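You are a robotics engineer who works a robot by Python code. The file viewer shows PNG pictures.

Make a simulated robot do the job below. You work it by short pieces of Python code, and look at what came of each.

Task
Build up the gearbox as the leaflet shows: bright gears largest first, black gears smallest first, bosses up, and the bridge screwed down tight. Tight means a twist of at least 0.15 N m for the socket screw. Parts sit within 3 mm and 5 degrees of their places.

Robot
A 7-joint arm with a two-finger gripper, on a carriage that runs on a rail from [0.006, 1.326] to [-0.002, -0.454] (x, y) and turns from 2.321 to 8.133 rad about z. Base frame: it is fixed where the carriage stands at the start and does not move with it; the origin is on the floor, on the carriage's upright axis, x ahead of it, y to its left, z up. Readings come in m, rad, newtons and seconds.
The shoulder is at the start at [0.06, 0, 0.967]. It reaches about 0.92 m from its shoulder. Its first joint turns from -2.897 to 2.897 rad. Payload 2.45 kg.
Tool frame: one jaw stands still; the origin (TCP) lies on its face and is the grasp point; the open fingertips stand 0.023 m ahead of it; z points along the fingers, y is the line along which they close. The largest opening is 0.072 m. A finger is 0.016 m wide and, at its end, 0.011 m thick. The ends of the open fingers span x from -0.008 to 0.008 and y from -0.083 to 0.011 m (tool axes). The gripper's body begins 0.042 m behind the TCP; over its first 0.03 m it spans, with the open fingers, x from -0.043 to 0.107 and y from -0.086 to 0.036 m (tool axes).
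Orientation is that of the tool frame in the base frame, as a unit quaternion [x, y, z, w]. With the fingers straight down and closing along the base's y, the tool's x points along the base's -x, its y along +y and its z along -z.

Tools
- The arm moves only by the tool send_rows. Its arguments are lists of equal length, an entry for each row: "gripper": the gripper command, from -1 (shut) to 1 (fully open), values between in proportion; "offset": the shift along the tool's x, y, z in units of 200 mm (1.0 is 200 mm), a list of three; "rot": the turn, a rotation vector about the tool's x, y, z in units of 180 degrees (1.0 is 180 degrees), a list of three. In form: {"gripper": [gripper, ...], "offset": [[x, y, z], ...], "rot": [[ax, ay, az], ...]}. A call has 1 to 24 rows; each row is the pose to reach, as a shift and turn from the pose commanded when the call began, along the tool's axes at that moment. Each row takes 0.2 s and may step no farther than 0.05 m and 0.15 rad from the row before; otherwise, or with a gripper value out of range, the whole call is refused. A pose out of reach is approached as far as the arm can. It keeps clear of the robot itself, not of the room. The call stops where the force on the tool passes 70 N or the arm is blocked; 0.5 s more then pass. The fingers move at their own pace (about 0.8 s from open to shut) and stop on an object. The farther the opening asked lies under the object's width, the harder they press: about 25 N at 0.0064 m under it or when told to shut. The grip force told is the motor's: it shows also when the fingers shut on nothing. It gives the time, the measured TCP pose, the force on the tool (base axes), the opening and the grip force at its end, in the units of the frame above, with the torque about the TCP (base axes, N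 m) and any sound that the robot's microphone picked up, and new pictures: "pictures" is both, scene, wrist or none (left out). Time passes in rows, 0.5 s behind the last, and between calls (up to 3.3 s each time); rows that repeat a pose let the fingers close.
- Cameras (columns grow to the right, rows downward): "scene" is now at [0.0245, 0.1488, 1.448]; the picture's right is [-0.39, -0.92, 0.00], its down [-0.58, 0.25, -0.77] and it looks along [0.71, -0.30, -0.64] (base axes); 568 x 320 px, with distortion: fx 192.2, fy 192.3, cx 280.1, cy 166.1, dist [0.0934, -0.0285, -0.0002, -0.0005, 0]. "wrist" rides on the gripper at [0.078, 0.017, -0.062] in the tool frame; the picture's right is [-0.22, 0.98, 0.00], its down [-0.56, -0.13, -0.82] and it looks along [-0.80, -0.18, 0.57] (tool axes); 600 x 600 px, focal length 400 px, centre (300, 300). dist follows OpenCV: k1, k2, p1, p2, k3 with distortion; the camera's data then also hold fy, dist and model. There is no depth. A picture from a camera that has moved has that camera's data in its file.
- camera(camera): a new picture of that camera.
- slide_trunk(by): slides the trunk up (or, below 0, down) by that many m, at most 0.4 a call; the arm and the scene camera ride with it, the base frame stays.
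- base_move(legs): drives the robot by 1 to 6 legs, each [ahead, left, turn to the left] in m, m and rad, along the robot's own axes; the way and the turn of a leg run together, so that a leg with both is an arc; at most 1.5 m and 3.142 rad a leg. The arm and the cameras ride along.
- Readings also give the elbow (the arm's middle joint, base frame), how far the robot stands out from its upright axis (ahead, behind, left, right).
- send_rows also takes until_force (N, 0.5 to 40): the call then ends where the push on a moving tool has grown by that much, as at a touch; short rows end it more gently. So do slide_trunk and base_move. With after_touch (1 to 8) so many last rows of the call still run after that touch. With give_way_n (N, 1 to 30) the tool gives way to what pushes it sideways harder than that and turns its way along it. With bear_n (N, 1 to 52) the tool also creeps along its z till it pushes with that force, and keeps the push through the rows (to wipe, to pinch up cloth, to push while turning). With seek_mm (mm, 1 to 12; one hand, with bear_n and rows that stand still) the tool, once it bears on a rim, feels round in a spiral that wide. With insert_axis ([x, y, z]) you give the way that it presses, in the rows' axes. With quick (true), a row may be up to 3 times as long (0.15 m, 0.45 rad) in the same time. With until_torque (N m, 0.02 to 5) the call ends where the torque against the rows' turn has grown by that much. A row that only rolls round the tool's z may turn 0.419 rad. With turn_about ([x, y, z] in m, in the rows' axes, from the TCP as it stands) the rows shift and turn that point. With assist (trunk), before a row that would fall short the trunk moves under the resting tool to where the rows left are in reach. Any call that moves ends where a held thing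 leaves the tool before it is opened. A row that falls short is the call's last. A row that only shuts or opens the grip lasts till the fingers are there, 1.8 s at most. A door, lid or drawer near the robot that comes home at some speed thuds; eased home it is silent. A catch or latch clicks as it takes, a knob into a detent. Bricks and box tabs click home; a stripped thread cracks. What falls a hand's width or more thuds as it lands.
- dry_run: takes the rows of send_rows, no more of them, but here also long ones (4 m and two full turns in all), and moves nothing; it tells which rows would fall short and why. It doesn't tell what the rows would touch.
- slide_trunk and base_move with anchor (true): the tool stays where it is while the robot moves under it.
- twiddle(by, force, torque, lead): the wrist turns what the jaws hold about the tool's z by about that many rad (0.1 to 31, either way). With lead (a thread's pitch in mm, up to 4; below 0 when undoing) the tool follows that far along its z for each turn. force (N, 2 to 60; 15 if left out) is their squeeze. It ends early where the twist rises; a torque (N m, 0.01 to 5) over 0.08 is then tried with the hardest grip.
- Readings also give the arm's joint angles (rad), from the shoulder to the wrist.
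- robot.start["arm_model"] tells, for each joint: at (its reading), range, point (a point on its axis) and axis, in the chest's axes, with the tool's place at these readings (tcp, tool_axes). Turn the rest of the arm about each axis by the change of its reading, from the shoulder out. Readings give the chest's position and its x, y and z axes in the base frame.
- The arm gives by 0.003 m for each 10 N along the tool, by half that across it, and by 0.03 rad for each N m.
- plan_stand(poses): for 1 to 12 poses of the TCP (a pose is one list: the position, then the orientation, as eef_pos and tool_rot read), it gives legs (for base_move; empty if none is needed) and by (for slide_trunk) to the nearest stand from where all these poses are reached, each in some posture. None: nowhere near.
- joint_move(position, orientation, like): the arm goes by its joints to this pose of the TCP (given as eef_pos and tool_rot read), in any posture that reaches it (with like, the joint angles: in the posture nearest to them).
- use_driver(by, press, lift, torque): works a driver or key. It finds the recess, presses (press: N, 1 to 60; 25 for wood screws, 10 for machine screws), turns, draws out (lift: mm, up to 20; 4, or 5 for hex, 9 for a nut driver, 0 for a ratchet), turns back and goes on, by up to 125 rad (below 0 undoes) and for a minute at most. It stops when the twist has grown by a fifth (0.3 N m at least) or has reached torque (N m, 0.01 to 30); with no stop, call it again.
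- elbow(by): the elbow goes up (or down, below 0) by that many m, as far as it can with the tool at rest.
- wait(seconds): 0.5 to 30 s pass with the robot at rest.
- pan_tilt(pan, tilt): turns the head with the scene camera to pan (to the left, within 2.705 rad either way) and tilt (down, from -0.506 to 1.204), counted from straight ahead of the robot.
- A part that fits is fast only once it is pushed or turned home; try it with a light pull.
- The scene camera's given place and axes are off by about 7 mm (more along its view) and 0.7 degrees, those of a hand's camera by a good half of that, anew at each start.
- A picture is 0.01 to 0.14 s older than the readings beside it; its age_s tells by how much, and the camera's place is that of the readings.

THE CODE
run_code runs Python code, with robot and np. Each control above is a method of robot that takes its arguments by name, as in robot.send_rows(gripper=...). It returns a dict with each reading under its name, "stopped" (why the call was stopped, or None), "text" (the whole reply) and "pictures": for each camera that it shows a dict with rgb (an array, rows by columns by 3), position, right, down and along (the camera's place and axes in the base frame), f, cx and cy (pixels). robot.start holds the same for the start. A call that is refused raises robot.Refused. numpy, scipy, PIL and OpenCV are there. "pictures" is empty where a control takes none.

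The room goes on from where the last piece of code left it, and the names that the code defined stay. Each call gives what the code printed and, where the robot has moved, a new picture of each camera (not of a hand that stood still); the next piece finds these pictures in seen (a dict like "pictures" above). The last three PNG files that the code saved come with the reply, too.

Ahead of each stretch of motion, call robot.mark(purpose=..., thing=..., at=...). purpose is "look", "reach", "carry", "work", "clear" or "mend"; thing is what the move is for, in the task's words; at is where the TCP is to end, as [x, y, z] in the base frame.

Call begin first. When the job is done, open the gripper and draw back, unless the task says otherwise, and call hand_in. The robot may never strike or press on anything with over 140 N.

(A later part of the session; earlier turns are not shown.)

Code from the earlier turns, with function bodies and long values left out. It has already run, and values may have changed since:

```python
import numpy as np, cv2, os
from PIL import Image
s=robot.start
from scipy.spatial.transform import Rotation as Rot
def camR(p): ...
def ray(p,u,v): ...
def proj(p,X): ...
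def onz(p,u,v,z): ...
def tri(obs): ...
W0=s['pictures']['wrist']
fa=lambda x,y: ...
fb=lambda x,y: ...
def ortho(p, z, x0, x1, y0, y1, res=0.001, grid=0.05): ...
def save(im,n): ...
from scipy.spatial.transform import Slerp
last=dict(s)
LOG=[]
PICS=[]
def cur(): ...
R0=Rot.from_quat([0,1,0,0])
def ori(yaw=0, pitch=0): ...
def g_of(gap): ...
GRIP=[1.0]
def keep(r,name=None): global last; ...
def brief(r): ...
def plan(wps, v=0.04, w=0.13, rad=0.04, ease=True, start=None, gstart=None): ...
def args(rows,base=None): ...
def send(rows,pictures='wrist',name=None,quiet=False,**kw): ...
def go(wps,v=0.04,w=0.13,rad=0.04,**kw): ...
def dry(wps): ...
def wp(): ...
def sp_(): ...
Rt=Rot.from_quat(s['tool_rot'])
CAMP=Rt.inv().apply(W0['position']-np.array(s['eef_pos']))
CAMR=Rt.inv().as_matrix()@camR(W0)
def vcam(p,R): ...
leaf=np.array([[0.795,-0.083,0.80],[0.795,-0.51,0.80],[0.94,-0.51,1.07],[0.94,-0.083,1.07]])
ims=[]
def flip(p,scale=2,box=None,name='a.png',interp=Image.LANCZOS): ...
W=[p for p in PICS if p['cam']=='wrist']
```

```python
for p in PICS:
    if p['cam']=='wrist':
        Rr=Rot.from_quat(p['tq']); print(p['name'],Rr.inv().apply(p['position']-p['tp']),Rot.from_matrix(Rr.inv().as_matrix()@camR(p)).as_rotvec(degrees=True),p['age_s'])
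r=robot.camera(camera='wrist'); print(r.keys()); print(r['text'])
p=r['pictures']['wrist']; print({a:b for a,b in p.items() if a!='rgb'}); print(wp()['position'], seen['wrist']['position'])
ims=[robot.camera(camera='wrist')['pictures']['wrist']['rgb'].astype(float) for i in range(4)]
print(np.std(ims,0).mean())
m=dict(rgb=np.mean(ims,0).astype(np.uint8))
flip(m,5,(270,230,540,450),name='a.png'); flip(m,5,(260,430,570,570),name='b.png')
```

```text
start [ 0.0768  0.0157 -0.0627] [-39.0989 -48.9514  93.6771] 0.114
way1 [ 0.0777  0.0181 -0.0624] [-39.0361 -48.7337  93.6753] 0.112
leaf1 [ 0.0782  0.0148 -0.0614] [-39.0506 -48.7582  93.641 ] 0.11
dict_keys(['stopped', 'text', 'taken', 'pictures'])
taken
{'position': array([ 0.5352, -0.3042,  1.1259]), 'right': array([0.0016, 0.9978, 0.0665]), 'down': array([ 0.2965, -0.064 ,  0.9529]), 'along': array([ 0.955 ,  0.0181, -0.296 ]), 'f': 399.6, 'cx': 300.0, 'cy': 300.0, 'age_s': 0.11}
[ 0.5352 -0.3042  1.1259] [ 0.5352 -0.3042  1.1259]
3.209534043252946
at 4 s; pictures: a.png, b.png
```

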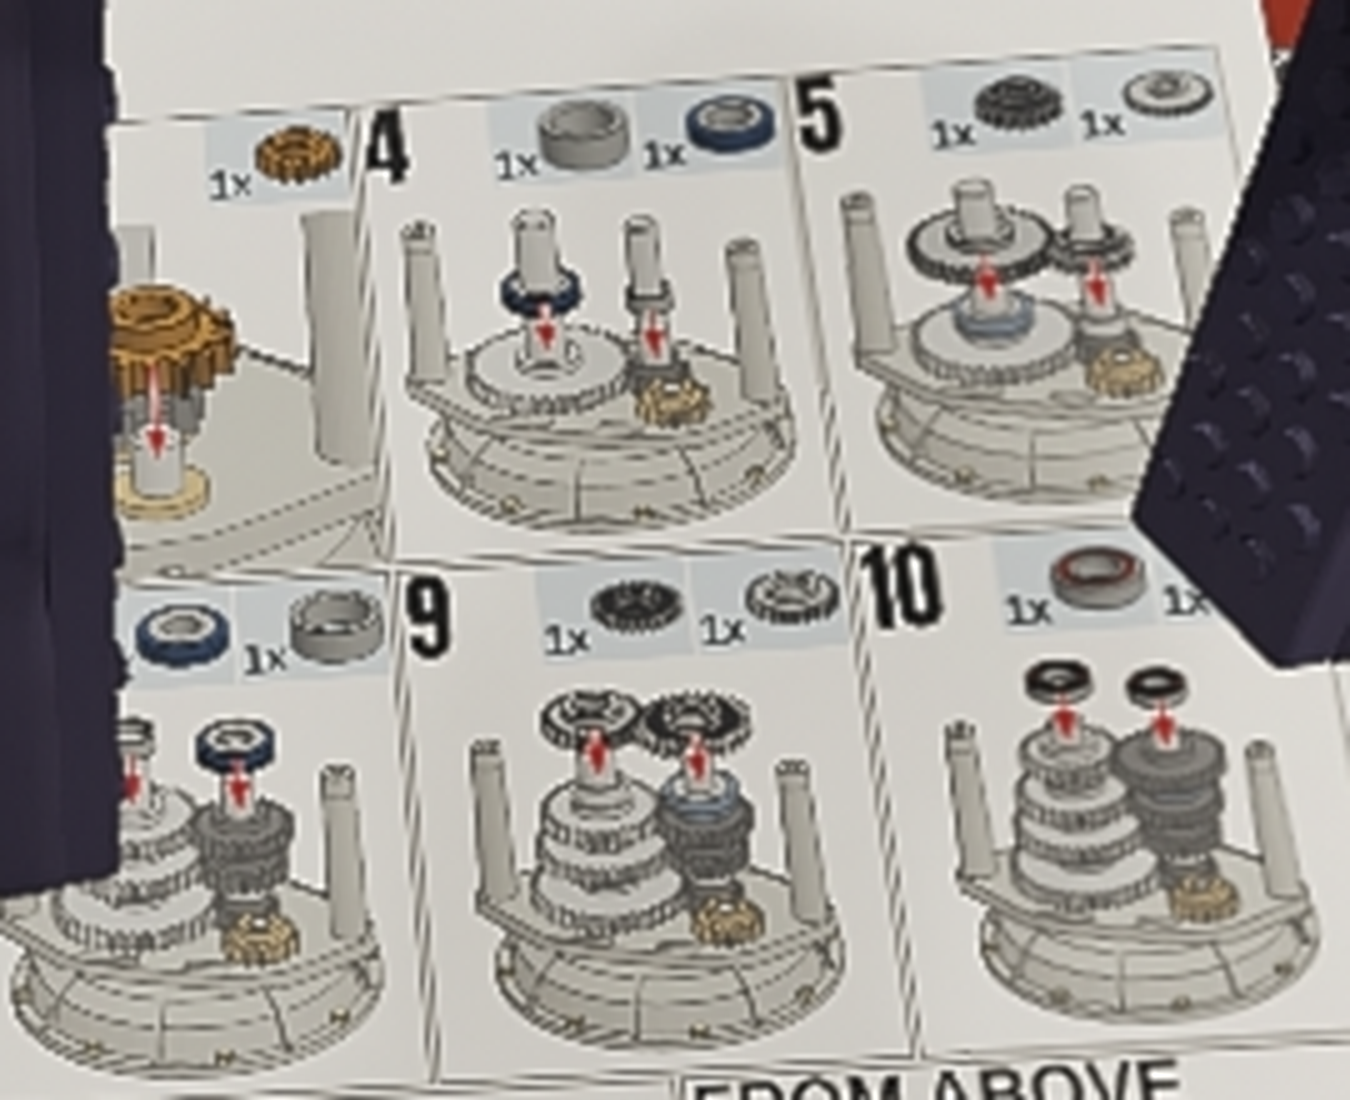

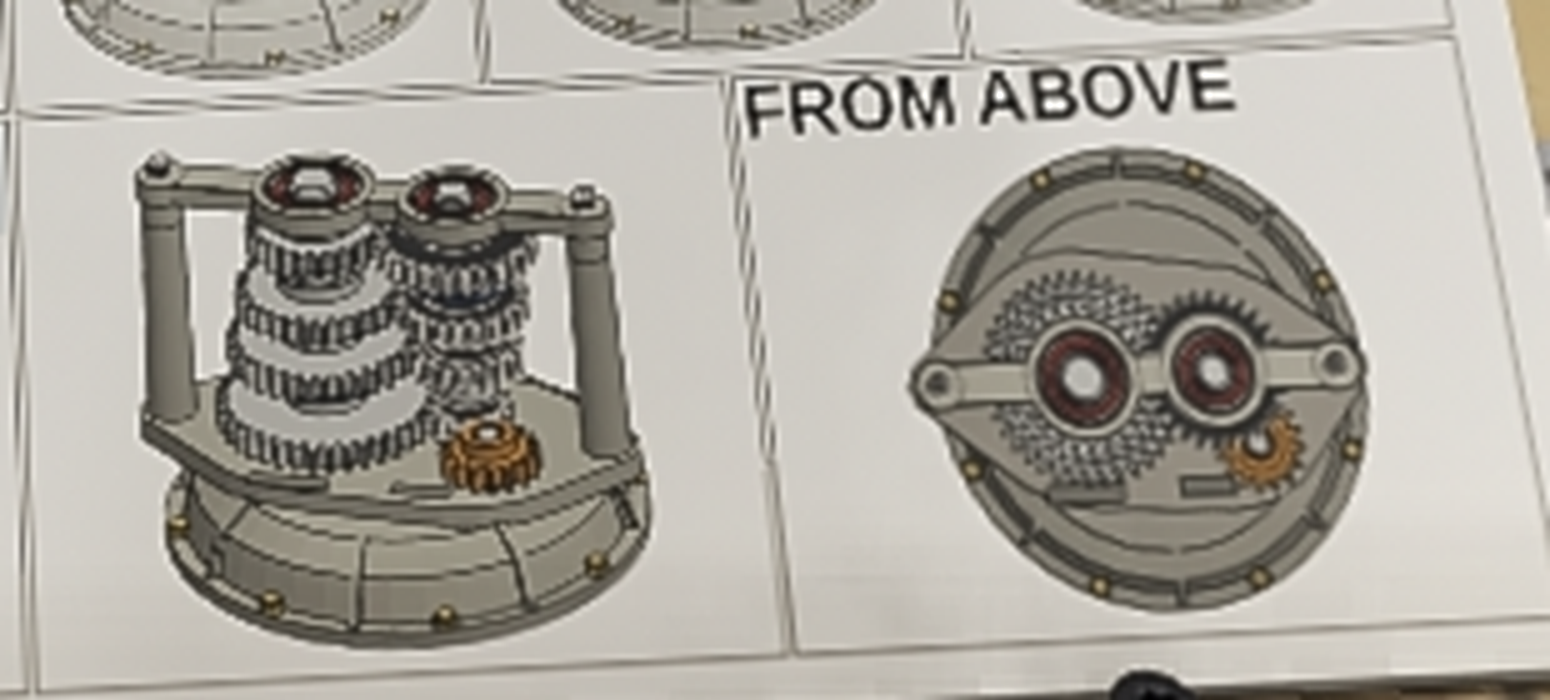

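```python
robot.mark(purpose='reach',thing='largest bright gear',at=[0.62,-0.13,0.835])
r=go([((0.625,-0.12,1.07),ori(-80,0)),((0.62,-0.075,0.99),ori(-90,0))],name='b1_a',pictures='both')
flip(wp(),2,name='a.png')
Image.fromarray(sp_()['rgb'][60:260,170:430]).resize((1300,1000),Image.BICUBIC).save('b.png')
```

```text
t 8.0 pos [ 0.6188 -0.0756  0.9909] rpy [  0.     0.   -90.08] F [-0.5, -0.3, 0.3] T [0.0, 0.02, 0.0] gap 0.0719 gf 0.1 stop None
   | joints allow a turn about the tool's z of: [3.665, -4.538]
at 8 s; pictures: scene, wrist, a.png, b.png
```

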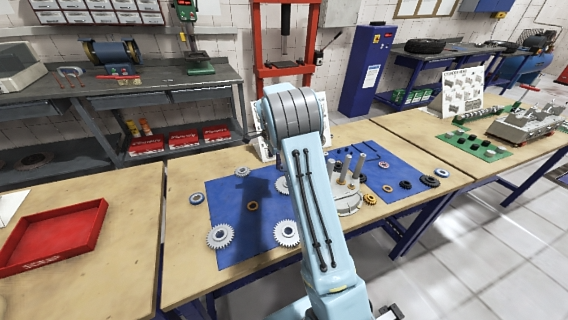

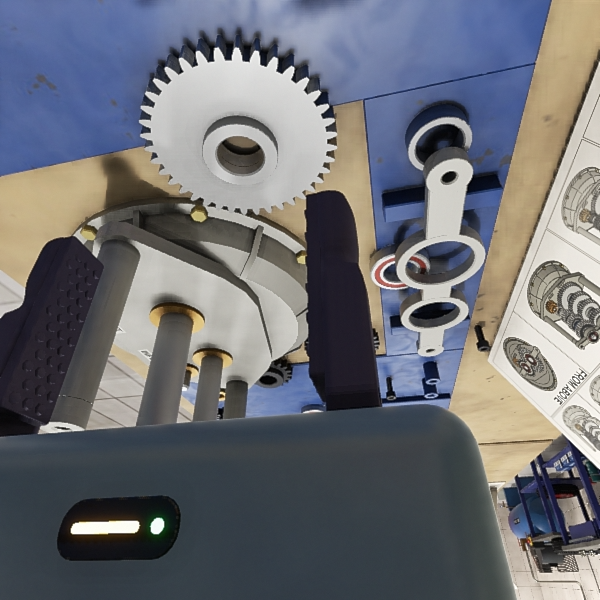

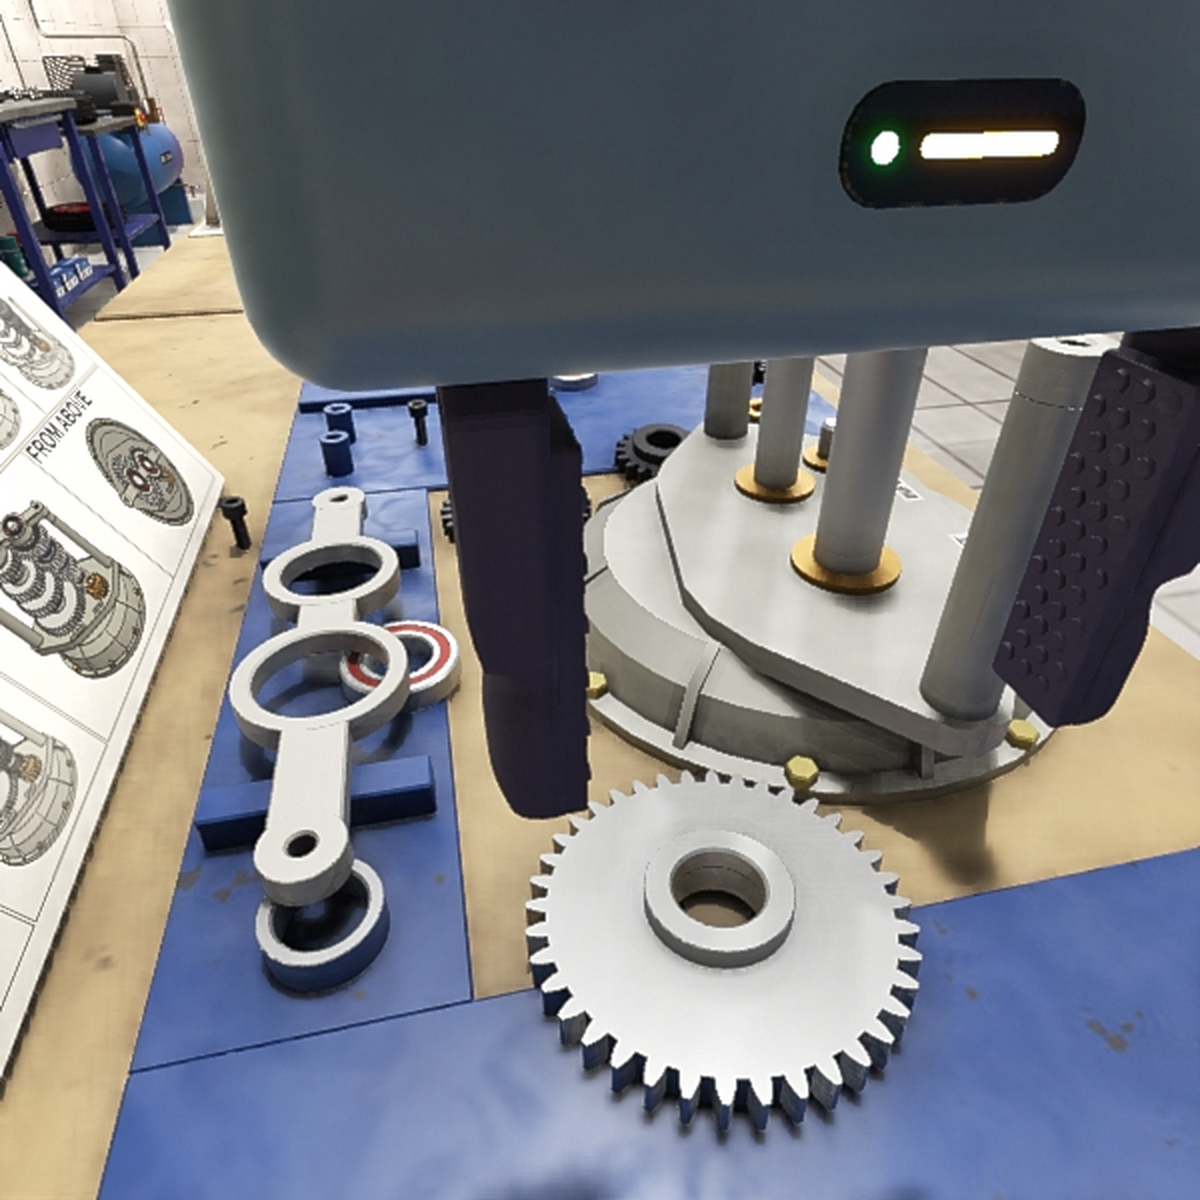

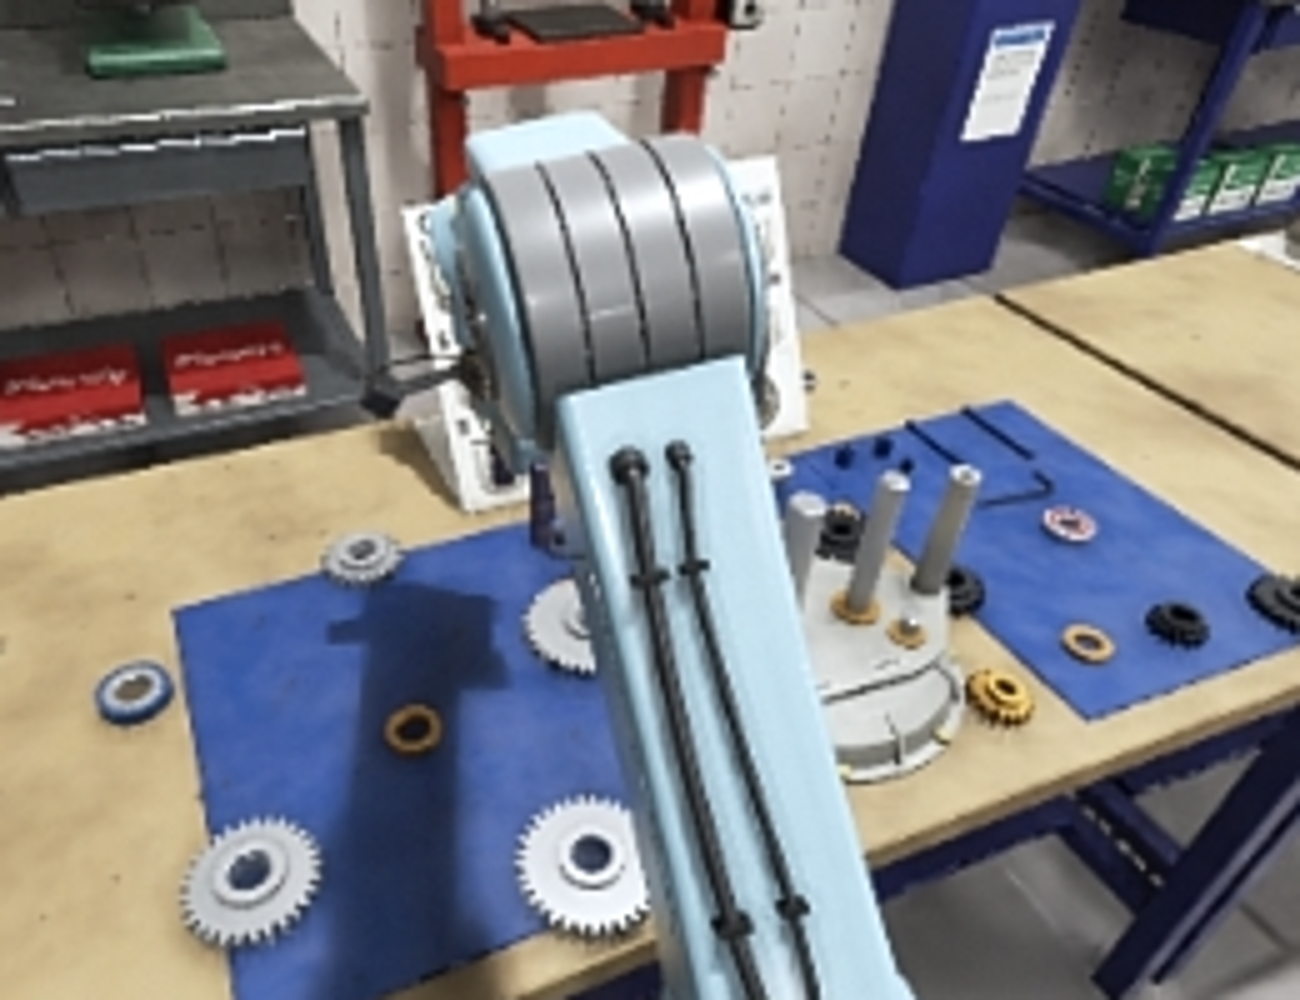

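```python
from scipy.optimize import least_squares
from scipy.ndimage import map_coordinates, gaussian_filter
W=[p for p in PICS if p['cam']=='wrist']
print([p['name'] for p in W])
def avgpic(n=4):
    p=wp(); p['rgb']=np.mean([robot.camera(camera='wrist')['pictures']['wrist']['rgb'].astype(float) for i in range(n)],0).round().astype(np.uint8); return p
avgpic()
for p in W:
    Rr=Rot.from_quat(p['tq']); print(p['name'],Rr.inv().apply(p['position']-p['tp']),Rot.from_matrix(Rr.inv().as_matrix()@camR(p)).as_rotvec(degrees=True),p['age_s'])
F=lambda x,y:(599-((x+.5)/2-.5),599-((y+.5)/2-.5))
i0,i1,i2,i3=0,1,2,3
pts={'outtop':{0:(115,606),1:(124,892)},'intop':{0:(298,586),1:(431,858)},'rpost':{0:(456,592),1:(694,866)},
'scrA':{1:(608,648),3:(232,501)},'scrB':{0:(620,595),1:(825,737),3:(417,404)},'brL':{1:(197,741),3:(301,843)},'brR':{1:(600,706),3:(341,497)},
'hold1':{1:(741,688),3:(335,436)},'hold2':{0:(624,560),1:(817,681),3:(338,407)},'matc':{1:(709,789),3:(428,491)},'bolt':{1:(500,888),3:(596,683)}}
for k,o in pts.items():
    print(k,*tri([(W[i],*F(*xy)) for i,xy in o.items()]))
save(ortho(W[3],0.815,0.45,0.85,-0.4,0.0,res=0.0004,grid=0.02),'a.png')
save(ortho(W[1],0.803,0.45,0.95,-0.75,-0.05,res=0.0005,grid=0.05),'b.png')
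save(ortho(W[3],0.803,0.45,0.95,-0.75,-0.05,res=0.0005,grid=0.05),'c.png')
```

```text
['start', 'way1', 'leaf1', 'b1_a']
start [ 0.0768  0.0157 -0.0627] [-39.0989 -48.9514  93.6771] 0.114
way1 [ 0.0777  0.0181 -0.0624] [-39.0361 -48.7337  93.6753] 0.112
leaf1 [ 0.0782  0.0148 -0.0614] [-39.0506 -48.7582  93.641 ] 0.11
b1_a [ 0.0765  0.0172 -0.0621] [-39.054  -48.8157  93.6426] 0.099
outtop [ 0.4656 -0.2601  1.0066] [0.002, 0.002]
intop [ 0.4708 -0.3351  1.0016] [0.0025, 0.0025]
rpost [ 0.4695 -0.4072  0.9878] [0.002, 0.002]
scrA [ 0.7459 -0.4213  0.846 ] [0.0004, 0.0004]
scrB [ 0.6428 -0.5351  0.8501] [0.0019, 0.0015, 0.0008]
brL [ 0.6896 -0.1736  0.8486] [0.0016, 0.0016]
brR [ 0.6874 -0.408   0.8486] [0.0003, 0.0003]
hold1 [ 0.6949 -0.4987  0.8463] [0.0003, 0.0003]
hold2 [ 0.6961 -0.5512  0.8464] [0.0031, 0.0025, 0.0009]
matc [ 0.6416 -0.4672  0.8173] [0.0004, 0.0004]
bolt [ 0.5849 -0.3266  0.7864] [0.0262, 0.0262]
at 8 s; pictures: a.png, b.png, c.png
```

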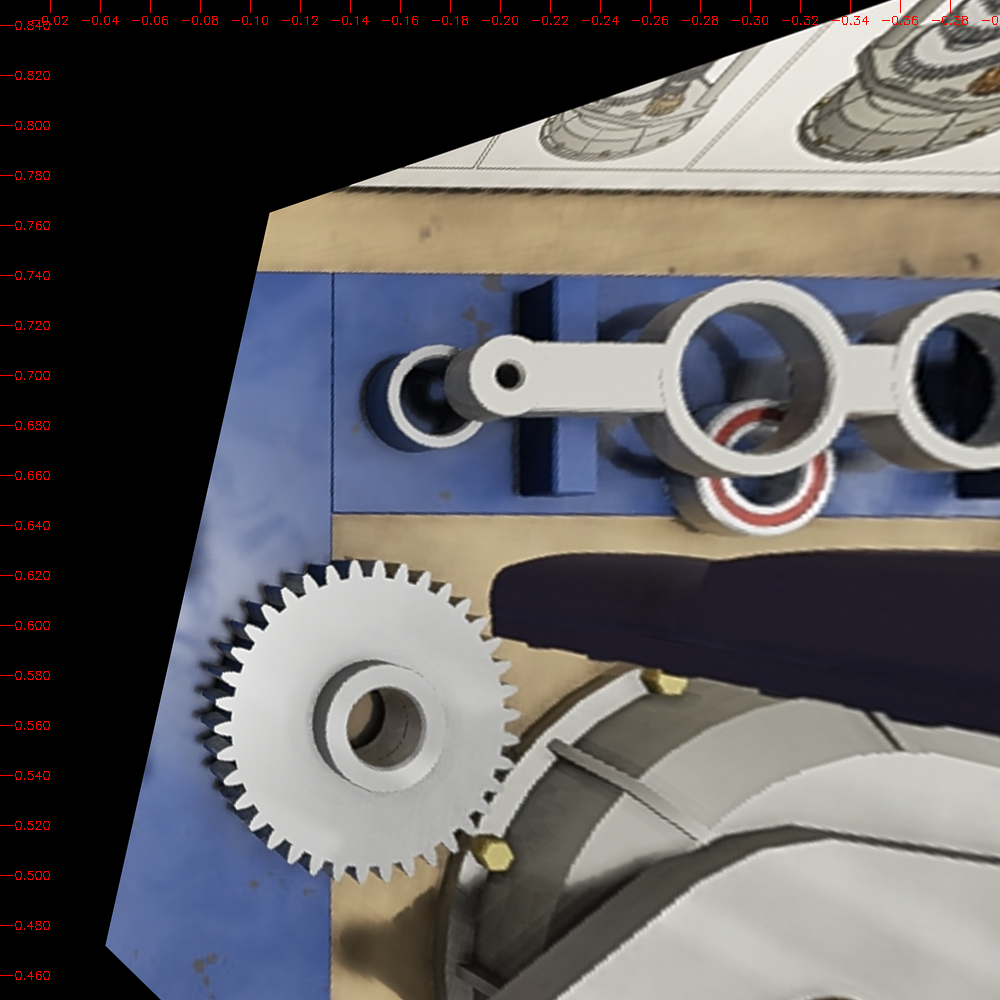

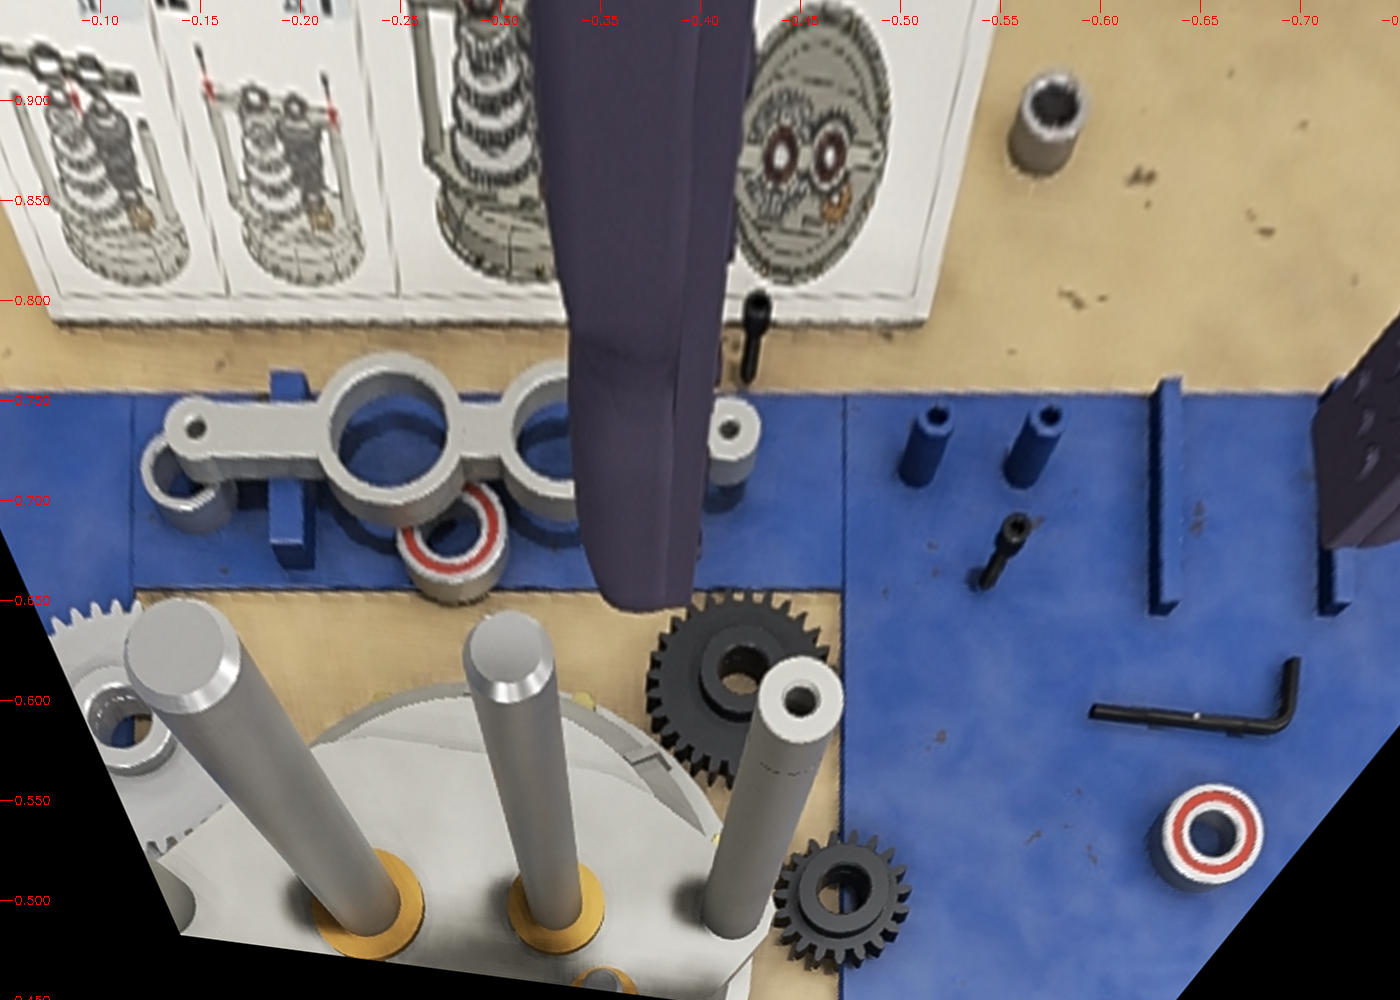

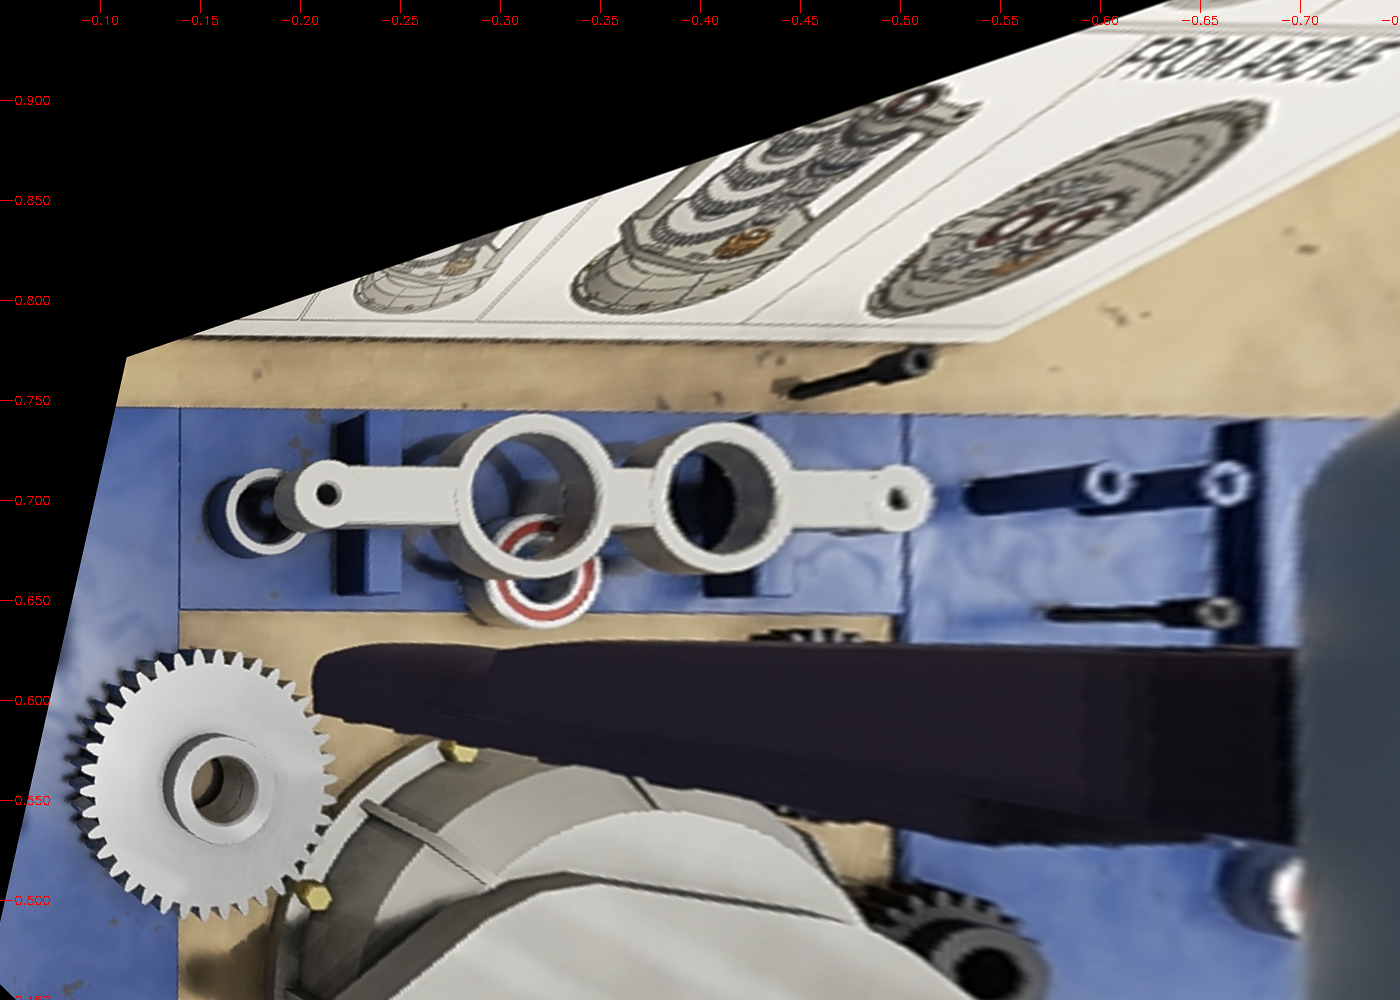

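```python
# gripper mask (raw picture coordinates), True = scene visible
def gmask(gap=0.072):
    m=np.ones((600,600),np.uint8)
    cv2.fillPoly(m,[np.array([[0,428],[430,398],[462,408],[482,440],[525,600],[0,600]])],0)
    cv2.fillPoly(m,[np.array([[300,188],[345,185],[362,215],[366,270],[380,340],[386,410],[320,415],[302,375]])],0)
    if gap>0.07: cv2.fillPoly(m,[np.array([[45,235],[78,230],[110,265],[45,440],[0,440],[0,305],[20,295],[25,265]])],0)
    else:
        q=np.array([[x,y,z] for x in(-0.011,0.011) for y,z in((-gap+0.002,0.025),(-gap-0.014,0.025),(-gap+0.002,-0.045),(-gap-0.028,-0.03))])
        uv=proj(dict(position=CAMP,right=CAMR[:,0],down=CAMR[:,1],along=CAMR[:,2],f=399.6,cx=300,cy=300),q)
        cv2.fillConvexPoly(m,cv2.convexHull(uv.astype(np.int32)),0)
    return m
def gray(p): return cv2.cvtColor(p['rgb'],cv2.COLOR_RGB2GRAY).astype(np.float32)
def rect(p,O,U,V,nu,nv,res):
    a,b=np.meshgrid(np.arange(nu)*res,np.arange(nv)*res)
    P=O+a.reshape(-1,1)*U+b.reshape(-1,1)*V
    uv=proj(p,P).astype(np.float32); uv[((P-p['position'])@p['along'])<0.02]=-99
    mx,my=uv[:,0].reshape(nv,nu),uv[:,1].reshape(nv,nu)
    m=gmask(p['gap']); m[:2]=0;m[-2:]=0;m[:,:2]=0;m[:,-2:]=0
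    return cv2.remap(gray(p),mx,my,cv2.INTER_CUBIC),cv2.remap(m,mx,my,cv2.INTER_NEAREST)
def subpix(c,i,j):
    f=lambda a,b,d:0.5*(a-d)/(a-2*b+d+1e-12)
    return j+f(c[i,j-1],c[i,j],c[i,j+1]), i+f(c[i-1,j],c[i,j],c[i+1,j])
def planematch(ps,ref,O,U,V,nu,nv,res,h=18,sr=14,thr=0.8,blur=1.2,nmax=60,md=22):
    rs=[rect(p,O,U,V,nu,nv,res) for p in ps]; rs=[(gaussian_filter(a,blur),m) for a,m in rs]
    a,m=rs[ref]; me=cv2.erode(m,np.ones((2*h+1,2*h+1),np.uint8),borderValue=0)
    cs=cv2.goodFeaturesToTrack(a,nmax,0.05,md,mask=me,blockSize=15)
    out=[]
    for x,y in cs[:,0].round().astype(int):
        t=a[y-h:y+h+1,x-h:x+h+1]; ob={ref:proj(ps[ref],O+x*res*U+y*res*V)[0]}
        for k,(b,mb) in enumerate(rs):
            if k==ref or x-h-sr<0 or y-h-sr<0 or x+h+sr>=nu or y+h+sr>=nv: continue
            c=cv2.matchTemplate(b[y-h-sr:y+h+sr+1,x-h-sr:x+h+sr+1],t,cv2.TM_CCOEFF_NORMED); i,j=np.unravel_index(c.argmax(),c.shape)
            if c[i,j]<thr or min(i,j)==0 or max(i,j)==2*sr: continue
            if not mb[y-sr+i-h:y-sr+i+h+1,x-sr+j-h:x-sr+j+h+1].all(): continue
            u,v=subpix(c,i,j); ob[k]=proj(ps[k],O+(x+u-sr)*res*U+(y+v-sr)*res*V)[0]
        if len(ob)>1: out.append(ob)
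    return out,rs
G=lambda x,y:(599-((x+.5)/2.6-.5+40),599-((y+.5)/2.6-.5+180))
TL=tri([(W[0],*F(6,240)),(W[1],*F(55,235)),(W[2],*G(107,154))]);BL=tri([(W[0],*F(68,606)),(W[1],*F(113,697)),(W[2],*G(48,1063))]);BR=tri([(W[3],*F(224,482)),(W[1],*F(720,647)),(W[2],*G(1422,994))])
print(TL,BL,BR)
U=BR[0]-BL[0];U/=np.linalg.norm(U);V=BL[0]-TL[0];V-=U*(U@V);V/=np.linalg.norm(V)
LEAF=(TL[0]-0.01*U-0.01*V,U,V)
obsL,rs=planematch(W,2,*LEAF,450,330,0.001,thr=0.7)
print(len(obsL),[sum(k in o for o in obsL) for k in range(4)])
save(np.vstack([np.hstack([rs[0][0],rs[1][0]]),np.hstack([rs[2][0],rs[3][0]])]).clip(0,255).astype(np.uint8),'a.png')
```

```text
(array([ 0.902 , -0.0993,  1.0815]), [0.0011, 0.0027, 0.0024]) (array([ 0.7765, -0.0873,  0.8158]), [0.0018, 0.0025, 0.0014]) (array([ 0.7715, -0.5089,  0.8189]), [0.0018, 0.0019, 0.0034])
36 [31, 26, 36, 6]
at 8 s; pictures: a.png
```

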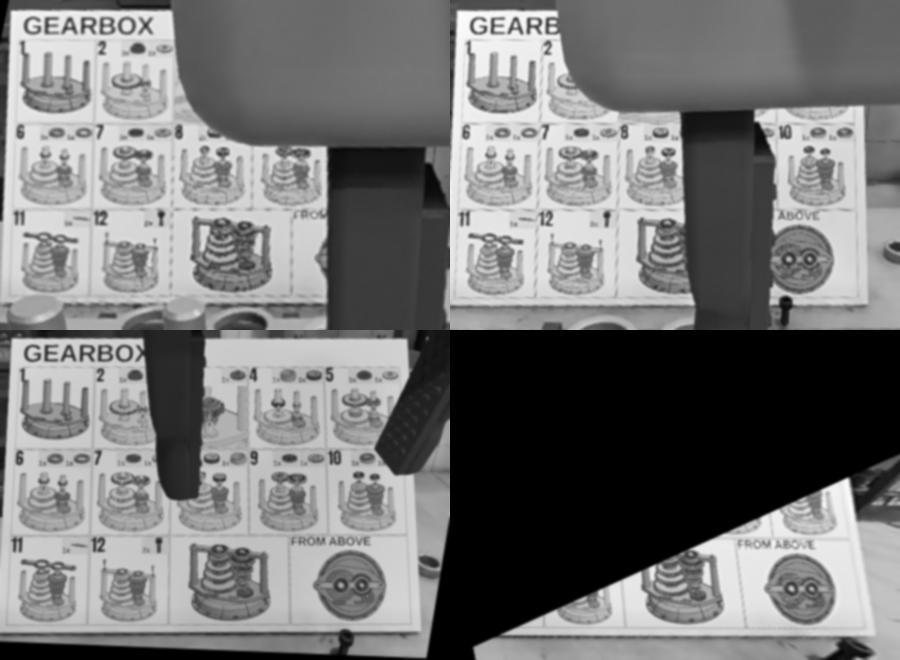

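```python
NOMP=np.array([0.0775,0.0167,-0.0621]); NOMR=Rot.from_rotvec([-39.06,-48.81,93.66],degrees=True)
HE=dict(t=NOMP.copy(),R=NOMR,f=399.6)
def mkcam(tp,tR,he=None):
    he=he or HE; M=(tR*he['R']).as_matrix()
    return dict(position=tp+tR.apply(he['t']),right=M[:,0],down=M[:,1],along=M[:,2],f=he['f'],cx=299.5,cy=299.5)
def circres(c,uv,C):
    # pixel distance of points uv from the horizontal circle C=(x,y,z,r)
    d=np.c_[(uv[:,0]-c['cx'])/c['f'],(uv[:,1]-c['cy'])/c['f'],np.ones(len(uv))]@camR(c).T
    X=c['position']+d*((C[2]-c['position'][2])/d[:,2])[:,None]
    a=np.arctan2(X[:,1]-C[1],X[:,0]-C[0])
    f=lambda a:proj(c,np.c_[C[0]+C[3]*np.cos(a),C[1]+C[3]*np.sin(a),np.full(len(a),C[2])])
    q=f(a);t=f(a+1e-3)-q;t/=np.linalg.norm(t,axis=1)[:,None]
    return (uv-q)[:,0]*t[:,1]-(uv-q)[:,1]*t[:,0]
def BA(ps,ptobs,circs=(),st=0.001,sr=0.1,useCam=0.0,verbose=True,extra=None):
    n=len(ps); X0=[tri([(ps[i].get('c',ps[i]),*uv) for i,uv in o.items()])[0] for o,sg in ptobs]
    x0=np.r_[np.zeros(7+6*n),np.ravel(X0),np.ravel([c[0] for c in circs])]
    def unpack(x):
        he=dict(t=NOMP+x[:3],R=NOMR*Rot.from_rotvec(x[3:6]),f=399.6+x[6]*1000)
        d=x[7:7+6*n].reshape(n,6)
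        cs=[mkcam(p['tp']+d[i,:3],Rot.from_rotvec(d[i,3:])*Rot.from_quat(p['tq']),he) for i,p in enumerate(ps)]
        X=x[7+6*n:7+6*n+3*len(ptobs)].reshape(-1,3); C=x[7+6*n+3*len(ptobs):].reshape(-1,4)
        return he,d,cs,X,C
    idx=[[k for k,(o,sg) in enumerate(ptobs) if i in o] for i in range(n)]
    uvs=[np.array([ptobs[k][0][i] for k in idx[i]]) for i in range(n)]; sgs=[np.array([ptobs[k][1] for k in idx[i]]) for i in range(n)]
    rob=lambda r:np.sign(r)*np.sqrt(4*np.log1p(r*r/4))
    def res(x,parts=False):
        he,d,cs,X,C=unpack(x)
        r=[x[:3]/0.003,x[3:6]/np.radians(0.35),[x[6]*1000/0.7],(d[:,:3]/st).ravel(),(d[:,3:]/np.radians(sr)).ravel()]
        pr=[((proj(cs[i],X[idx[i]])-uvs[i])/sgs[i][:,None]).ravel() for i in range(n) if idx[i]]
        cr=[circres(cs[i],uv,C[k])/(0.25*np.sqrt(max(1,len(uv)/8))) for k,c in enumerate(circs) for i,uv in c[1].items()]
        if parts: return pr,cr
        ex=extra(he,d,cs,X,C) if extra else []
        return np.concatenate(r+[rob(a) for a in pr+cr]+[ex])
    sol=least_squares(res,x0,x_scale=0.001,method='trf',max_nfev=30)
    he,d,cs,X,C=unpack(sol.x); cov=np.linalg.inv(sol.jac.T@sol.jac+1e-6*np.eye(len(x0))); sd=np.sqrt(np.diag(cov))
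    if verbose:
        print('cost',sol.cost,'he t',he['t'],'+-',sd[:3],'dr',np.degrees(sol.x[3:6]),'+-',np.degrees(sd[3:6]),'f',he['f'])
        pr,cr=res(sol.x,True); print('pt rms',[round(float(np.sqrt(np.mean(a**2))),2) for a in pr])
        for i,p in enumerate(ps):
            Rr=Rot.from_quat(p['tq']); print(p['name'],(d[i,:3]*1000).round(2),np.degrees(d[i,3:]).round(2),'camreading',((p['position']-p['tp']-Rr.apply(NOMP))*1000).round(1))
    return he,d,cs,X,C
pts['bolt']={1:(644,997),3:(0,0)}; pts.pop('bolt')
man=[({i:np.array(F(*xy)) for i,xy in o.items()},0.6) for o in pts.values()]
man+=[({1:np.array(F(608,648)),2:np.array(G(1174,1018)),3:np.array(F(232,501))},0.6)]
obsT,rs=planematch(W,1,np.array([0.95,-0.05,0.816]),np.array([0,-1.,0]),np.array([-1.,0,0]),750,550,0.001,h=12,thr=0.88,nmax=300,md=12)
print(len(obsT))
im=cv2.cvtColor(rs[1][0].clip(0,255).astype(np.uint8),cv2.COLOR_GRAY2RGB)
good=[]
for o in obsT:
    X,e=tri([(W[i],*uv) for i,uv in o.items()]); 
    if abs(X[2]-0.816)<0.006 and max(e)<0.004:
        good.append(o); Y=onz(W[1],*o[1],0.816); cv2.putText(im,''.join(map(str,o)),(int((-0.05-Y[1])*1000),int((0.95-Y[0])*1000)),0,0.35,(255,0,0))
save(cv2.resize(im,None,fx=1.6,fy=1.6),'a.png')
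he,d,cs,X,C=BA(W,man+[(o,0.3) for o in obsL]+[(o,0.5) for o in good])
for k,x in zip(pts,X): print(k,x)
print(X[len(man)+len(obsL):])
```

```text
41
cost 13.60718564859373 he t [ 0.0798  0.0158 -0.0636] +- [0.0016 0.0013 0.0027] dr [-0.2777  0.2566  0.2022] +- [0.1377 0.1577 0.1584] f 399.4912672405138
pt rms [0.29, 0.22, 0.25, 0.57]
start [-0.22  0.39  0.3 ] [-0.02 -0.07 -0.03] camreading [ 0.7 -1.   0.6]
way1 [ 0.65 -0.16  0.47] [ 0.02 -0.01  0.06] camreading [-0.4  1.3  0.3]
leaf1 [-0.37 -0.3  -0.62] [ 0.01  0.05 -0.01] camreading [-0.1 -2.  -0.9]
b1_a [-0.06  0.07 -0.14] [ 0.01 -0.01 -0.01] camreading [ 0.5 -1.  -0. ]
outtop [ 0.4683 -0.2572  1.0068]
intop [ 0.4704 -0.3341  1.0046]
rpost [ 0.4676 -0.4061  0.9923]
scrA [ 0.747  -0.4207  0.8506]
scrB [ 0.6431 -0.5326  0.8549]
brL [ 0.6907 -0.1722  0.8524]
brR [ 0.6884 -0.4076  0.8528]
hold1 [ 0.6959 -0.498   0.8511]
hold2 [ 0.6962 -0.5482  0.8515]
matc [ 0.6427 -0.4666  0.8217]
[[ 0.7317 -0.6195  0.829 ]
 [ 0.7263 -0.6096  0.8276]
 [ 0.5808 -0.5822  0.8252]
 [ 0.7677 -0.485   0.8241]
 [ 0.8216 -0.6685  0.821 ]]
at 8 s; pictures: a.png
```

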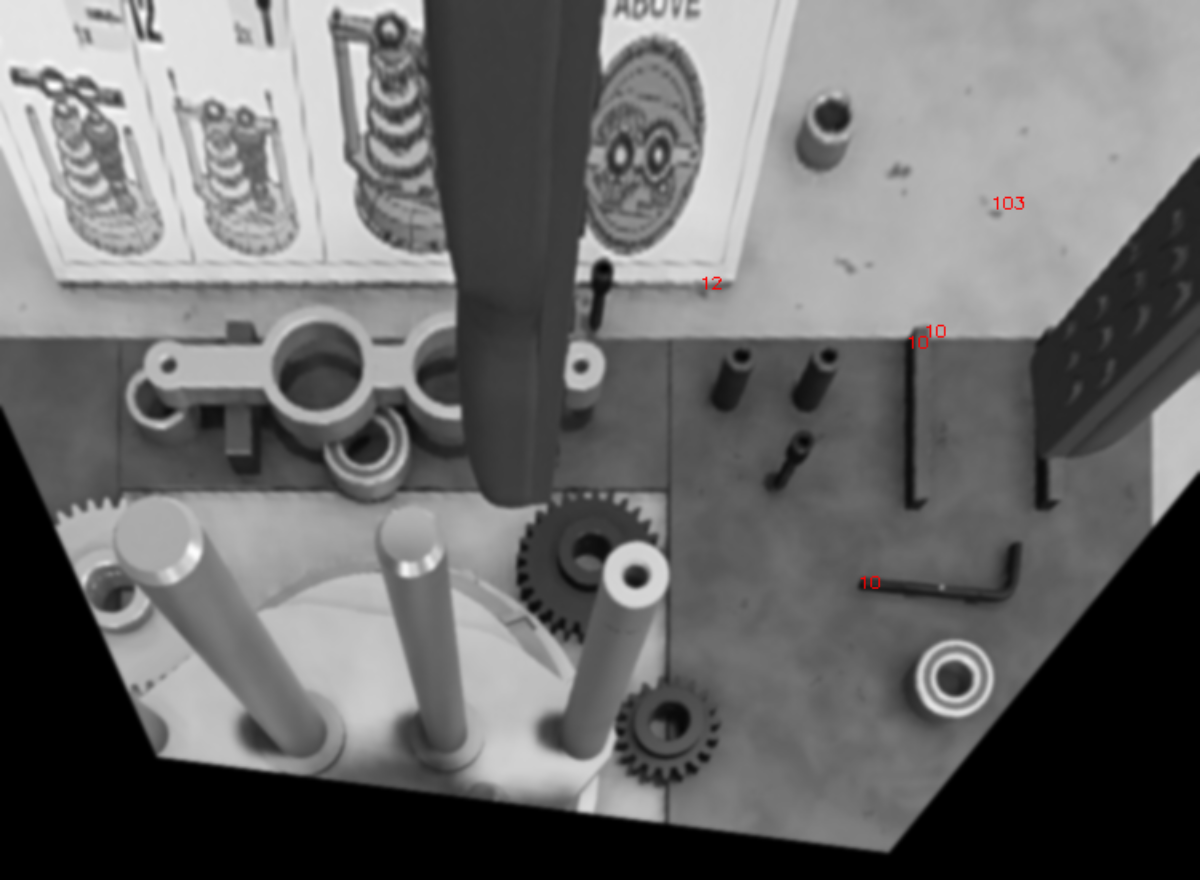

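```python
HE=he
def toolcam(he=None): return mkcam(np.zeros(3),Rot.identity(),he)
def zoom(rgb,box,sc,ptsets=(),name=None,gamma=1.0,flipit=False):
    x0,y0,x1,y1=[int(v) for v in box]; x0=max(x0,0);y0=max(y0,0)
    im=rgb[y0:y1,x0:x1]
    if gamma!=1: im=(255*(im/255.)**gamma).astype(np.uint8)
    im=cv2.resize(im,None,fx=sc,fy=sc,interpolation=cv2.INTER_CUBIC)
    for uv,col in ptsets:
        for u,v in np.atleast_2d(uv): cv2.circle(im,(int(round((u-x0+.5)*sc-.5)),int(round((v-y0+.5)*sc-.5))),2 if len(uv)<30 else 1,col,-1)
    if flipit: im=np.ascontiguousarray(im[::-1,::-1])
    if name: save(im,name)
    return im
q=np.array([[x,y,0.023] for x in(-0.008,0.008) for y in(0,0.011,-0.072,-0.083)]+[[x,y,z] for x in(-0.008,0.008) for y in(0,-0.072) for z in (0.013,0.0,-0.02,-0.042)])
uv=proj(toolcam(),q); uvn=proj(toolcam(dict(t=NOMP,R=NOMR,f=399.6)),q); print(np.c_[q,uv][:8])
zoom(W[2]['rgb'],(0,170,400,450),3.6,[(uv,(255,0,0)),(uvn,(0,255,0))],'a.png',gamma=0.5)
a=zoom(W[2]['rgb'],(20,215,120,315),7,[(uv,(255,0,0)),(uvn,(0,255,0))],gamma=0.5);b=zoom(W[2]['rgb'],(280,170,380,270),7,[(uv,(255,0,0)),(uvn,(0,255,0))],gamma=0.5)
save(np.hstack([a,b]),'b.png')
```

```text
[[ -0.008    0.       0.023  309.7    232.8141]
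 [ -0.008    0.011    0.023  345.4259 227.1275]
 [ -0.008   -0.072    0.023  101.0028 266.0332]
 [ -0.008   -0.083    0.023   72.4988 270.5703]
 [  0.008    0.       0.023  298.2988 192.6677]
 [  0.008    0.011    0.023  338.0805 185.5855]
 [  0.008   -0.072    0.023   68.8508 233.5151]
 [  0.008   -0.083    0.023   37.8971 239.0256]]
at 8 s; pictures: a.png, b.png
```

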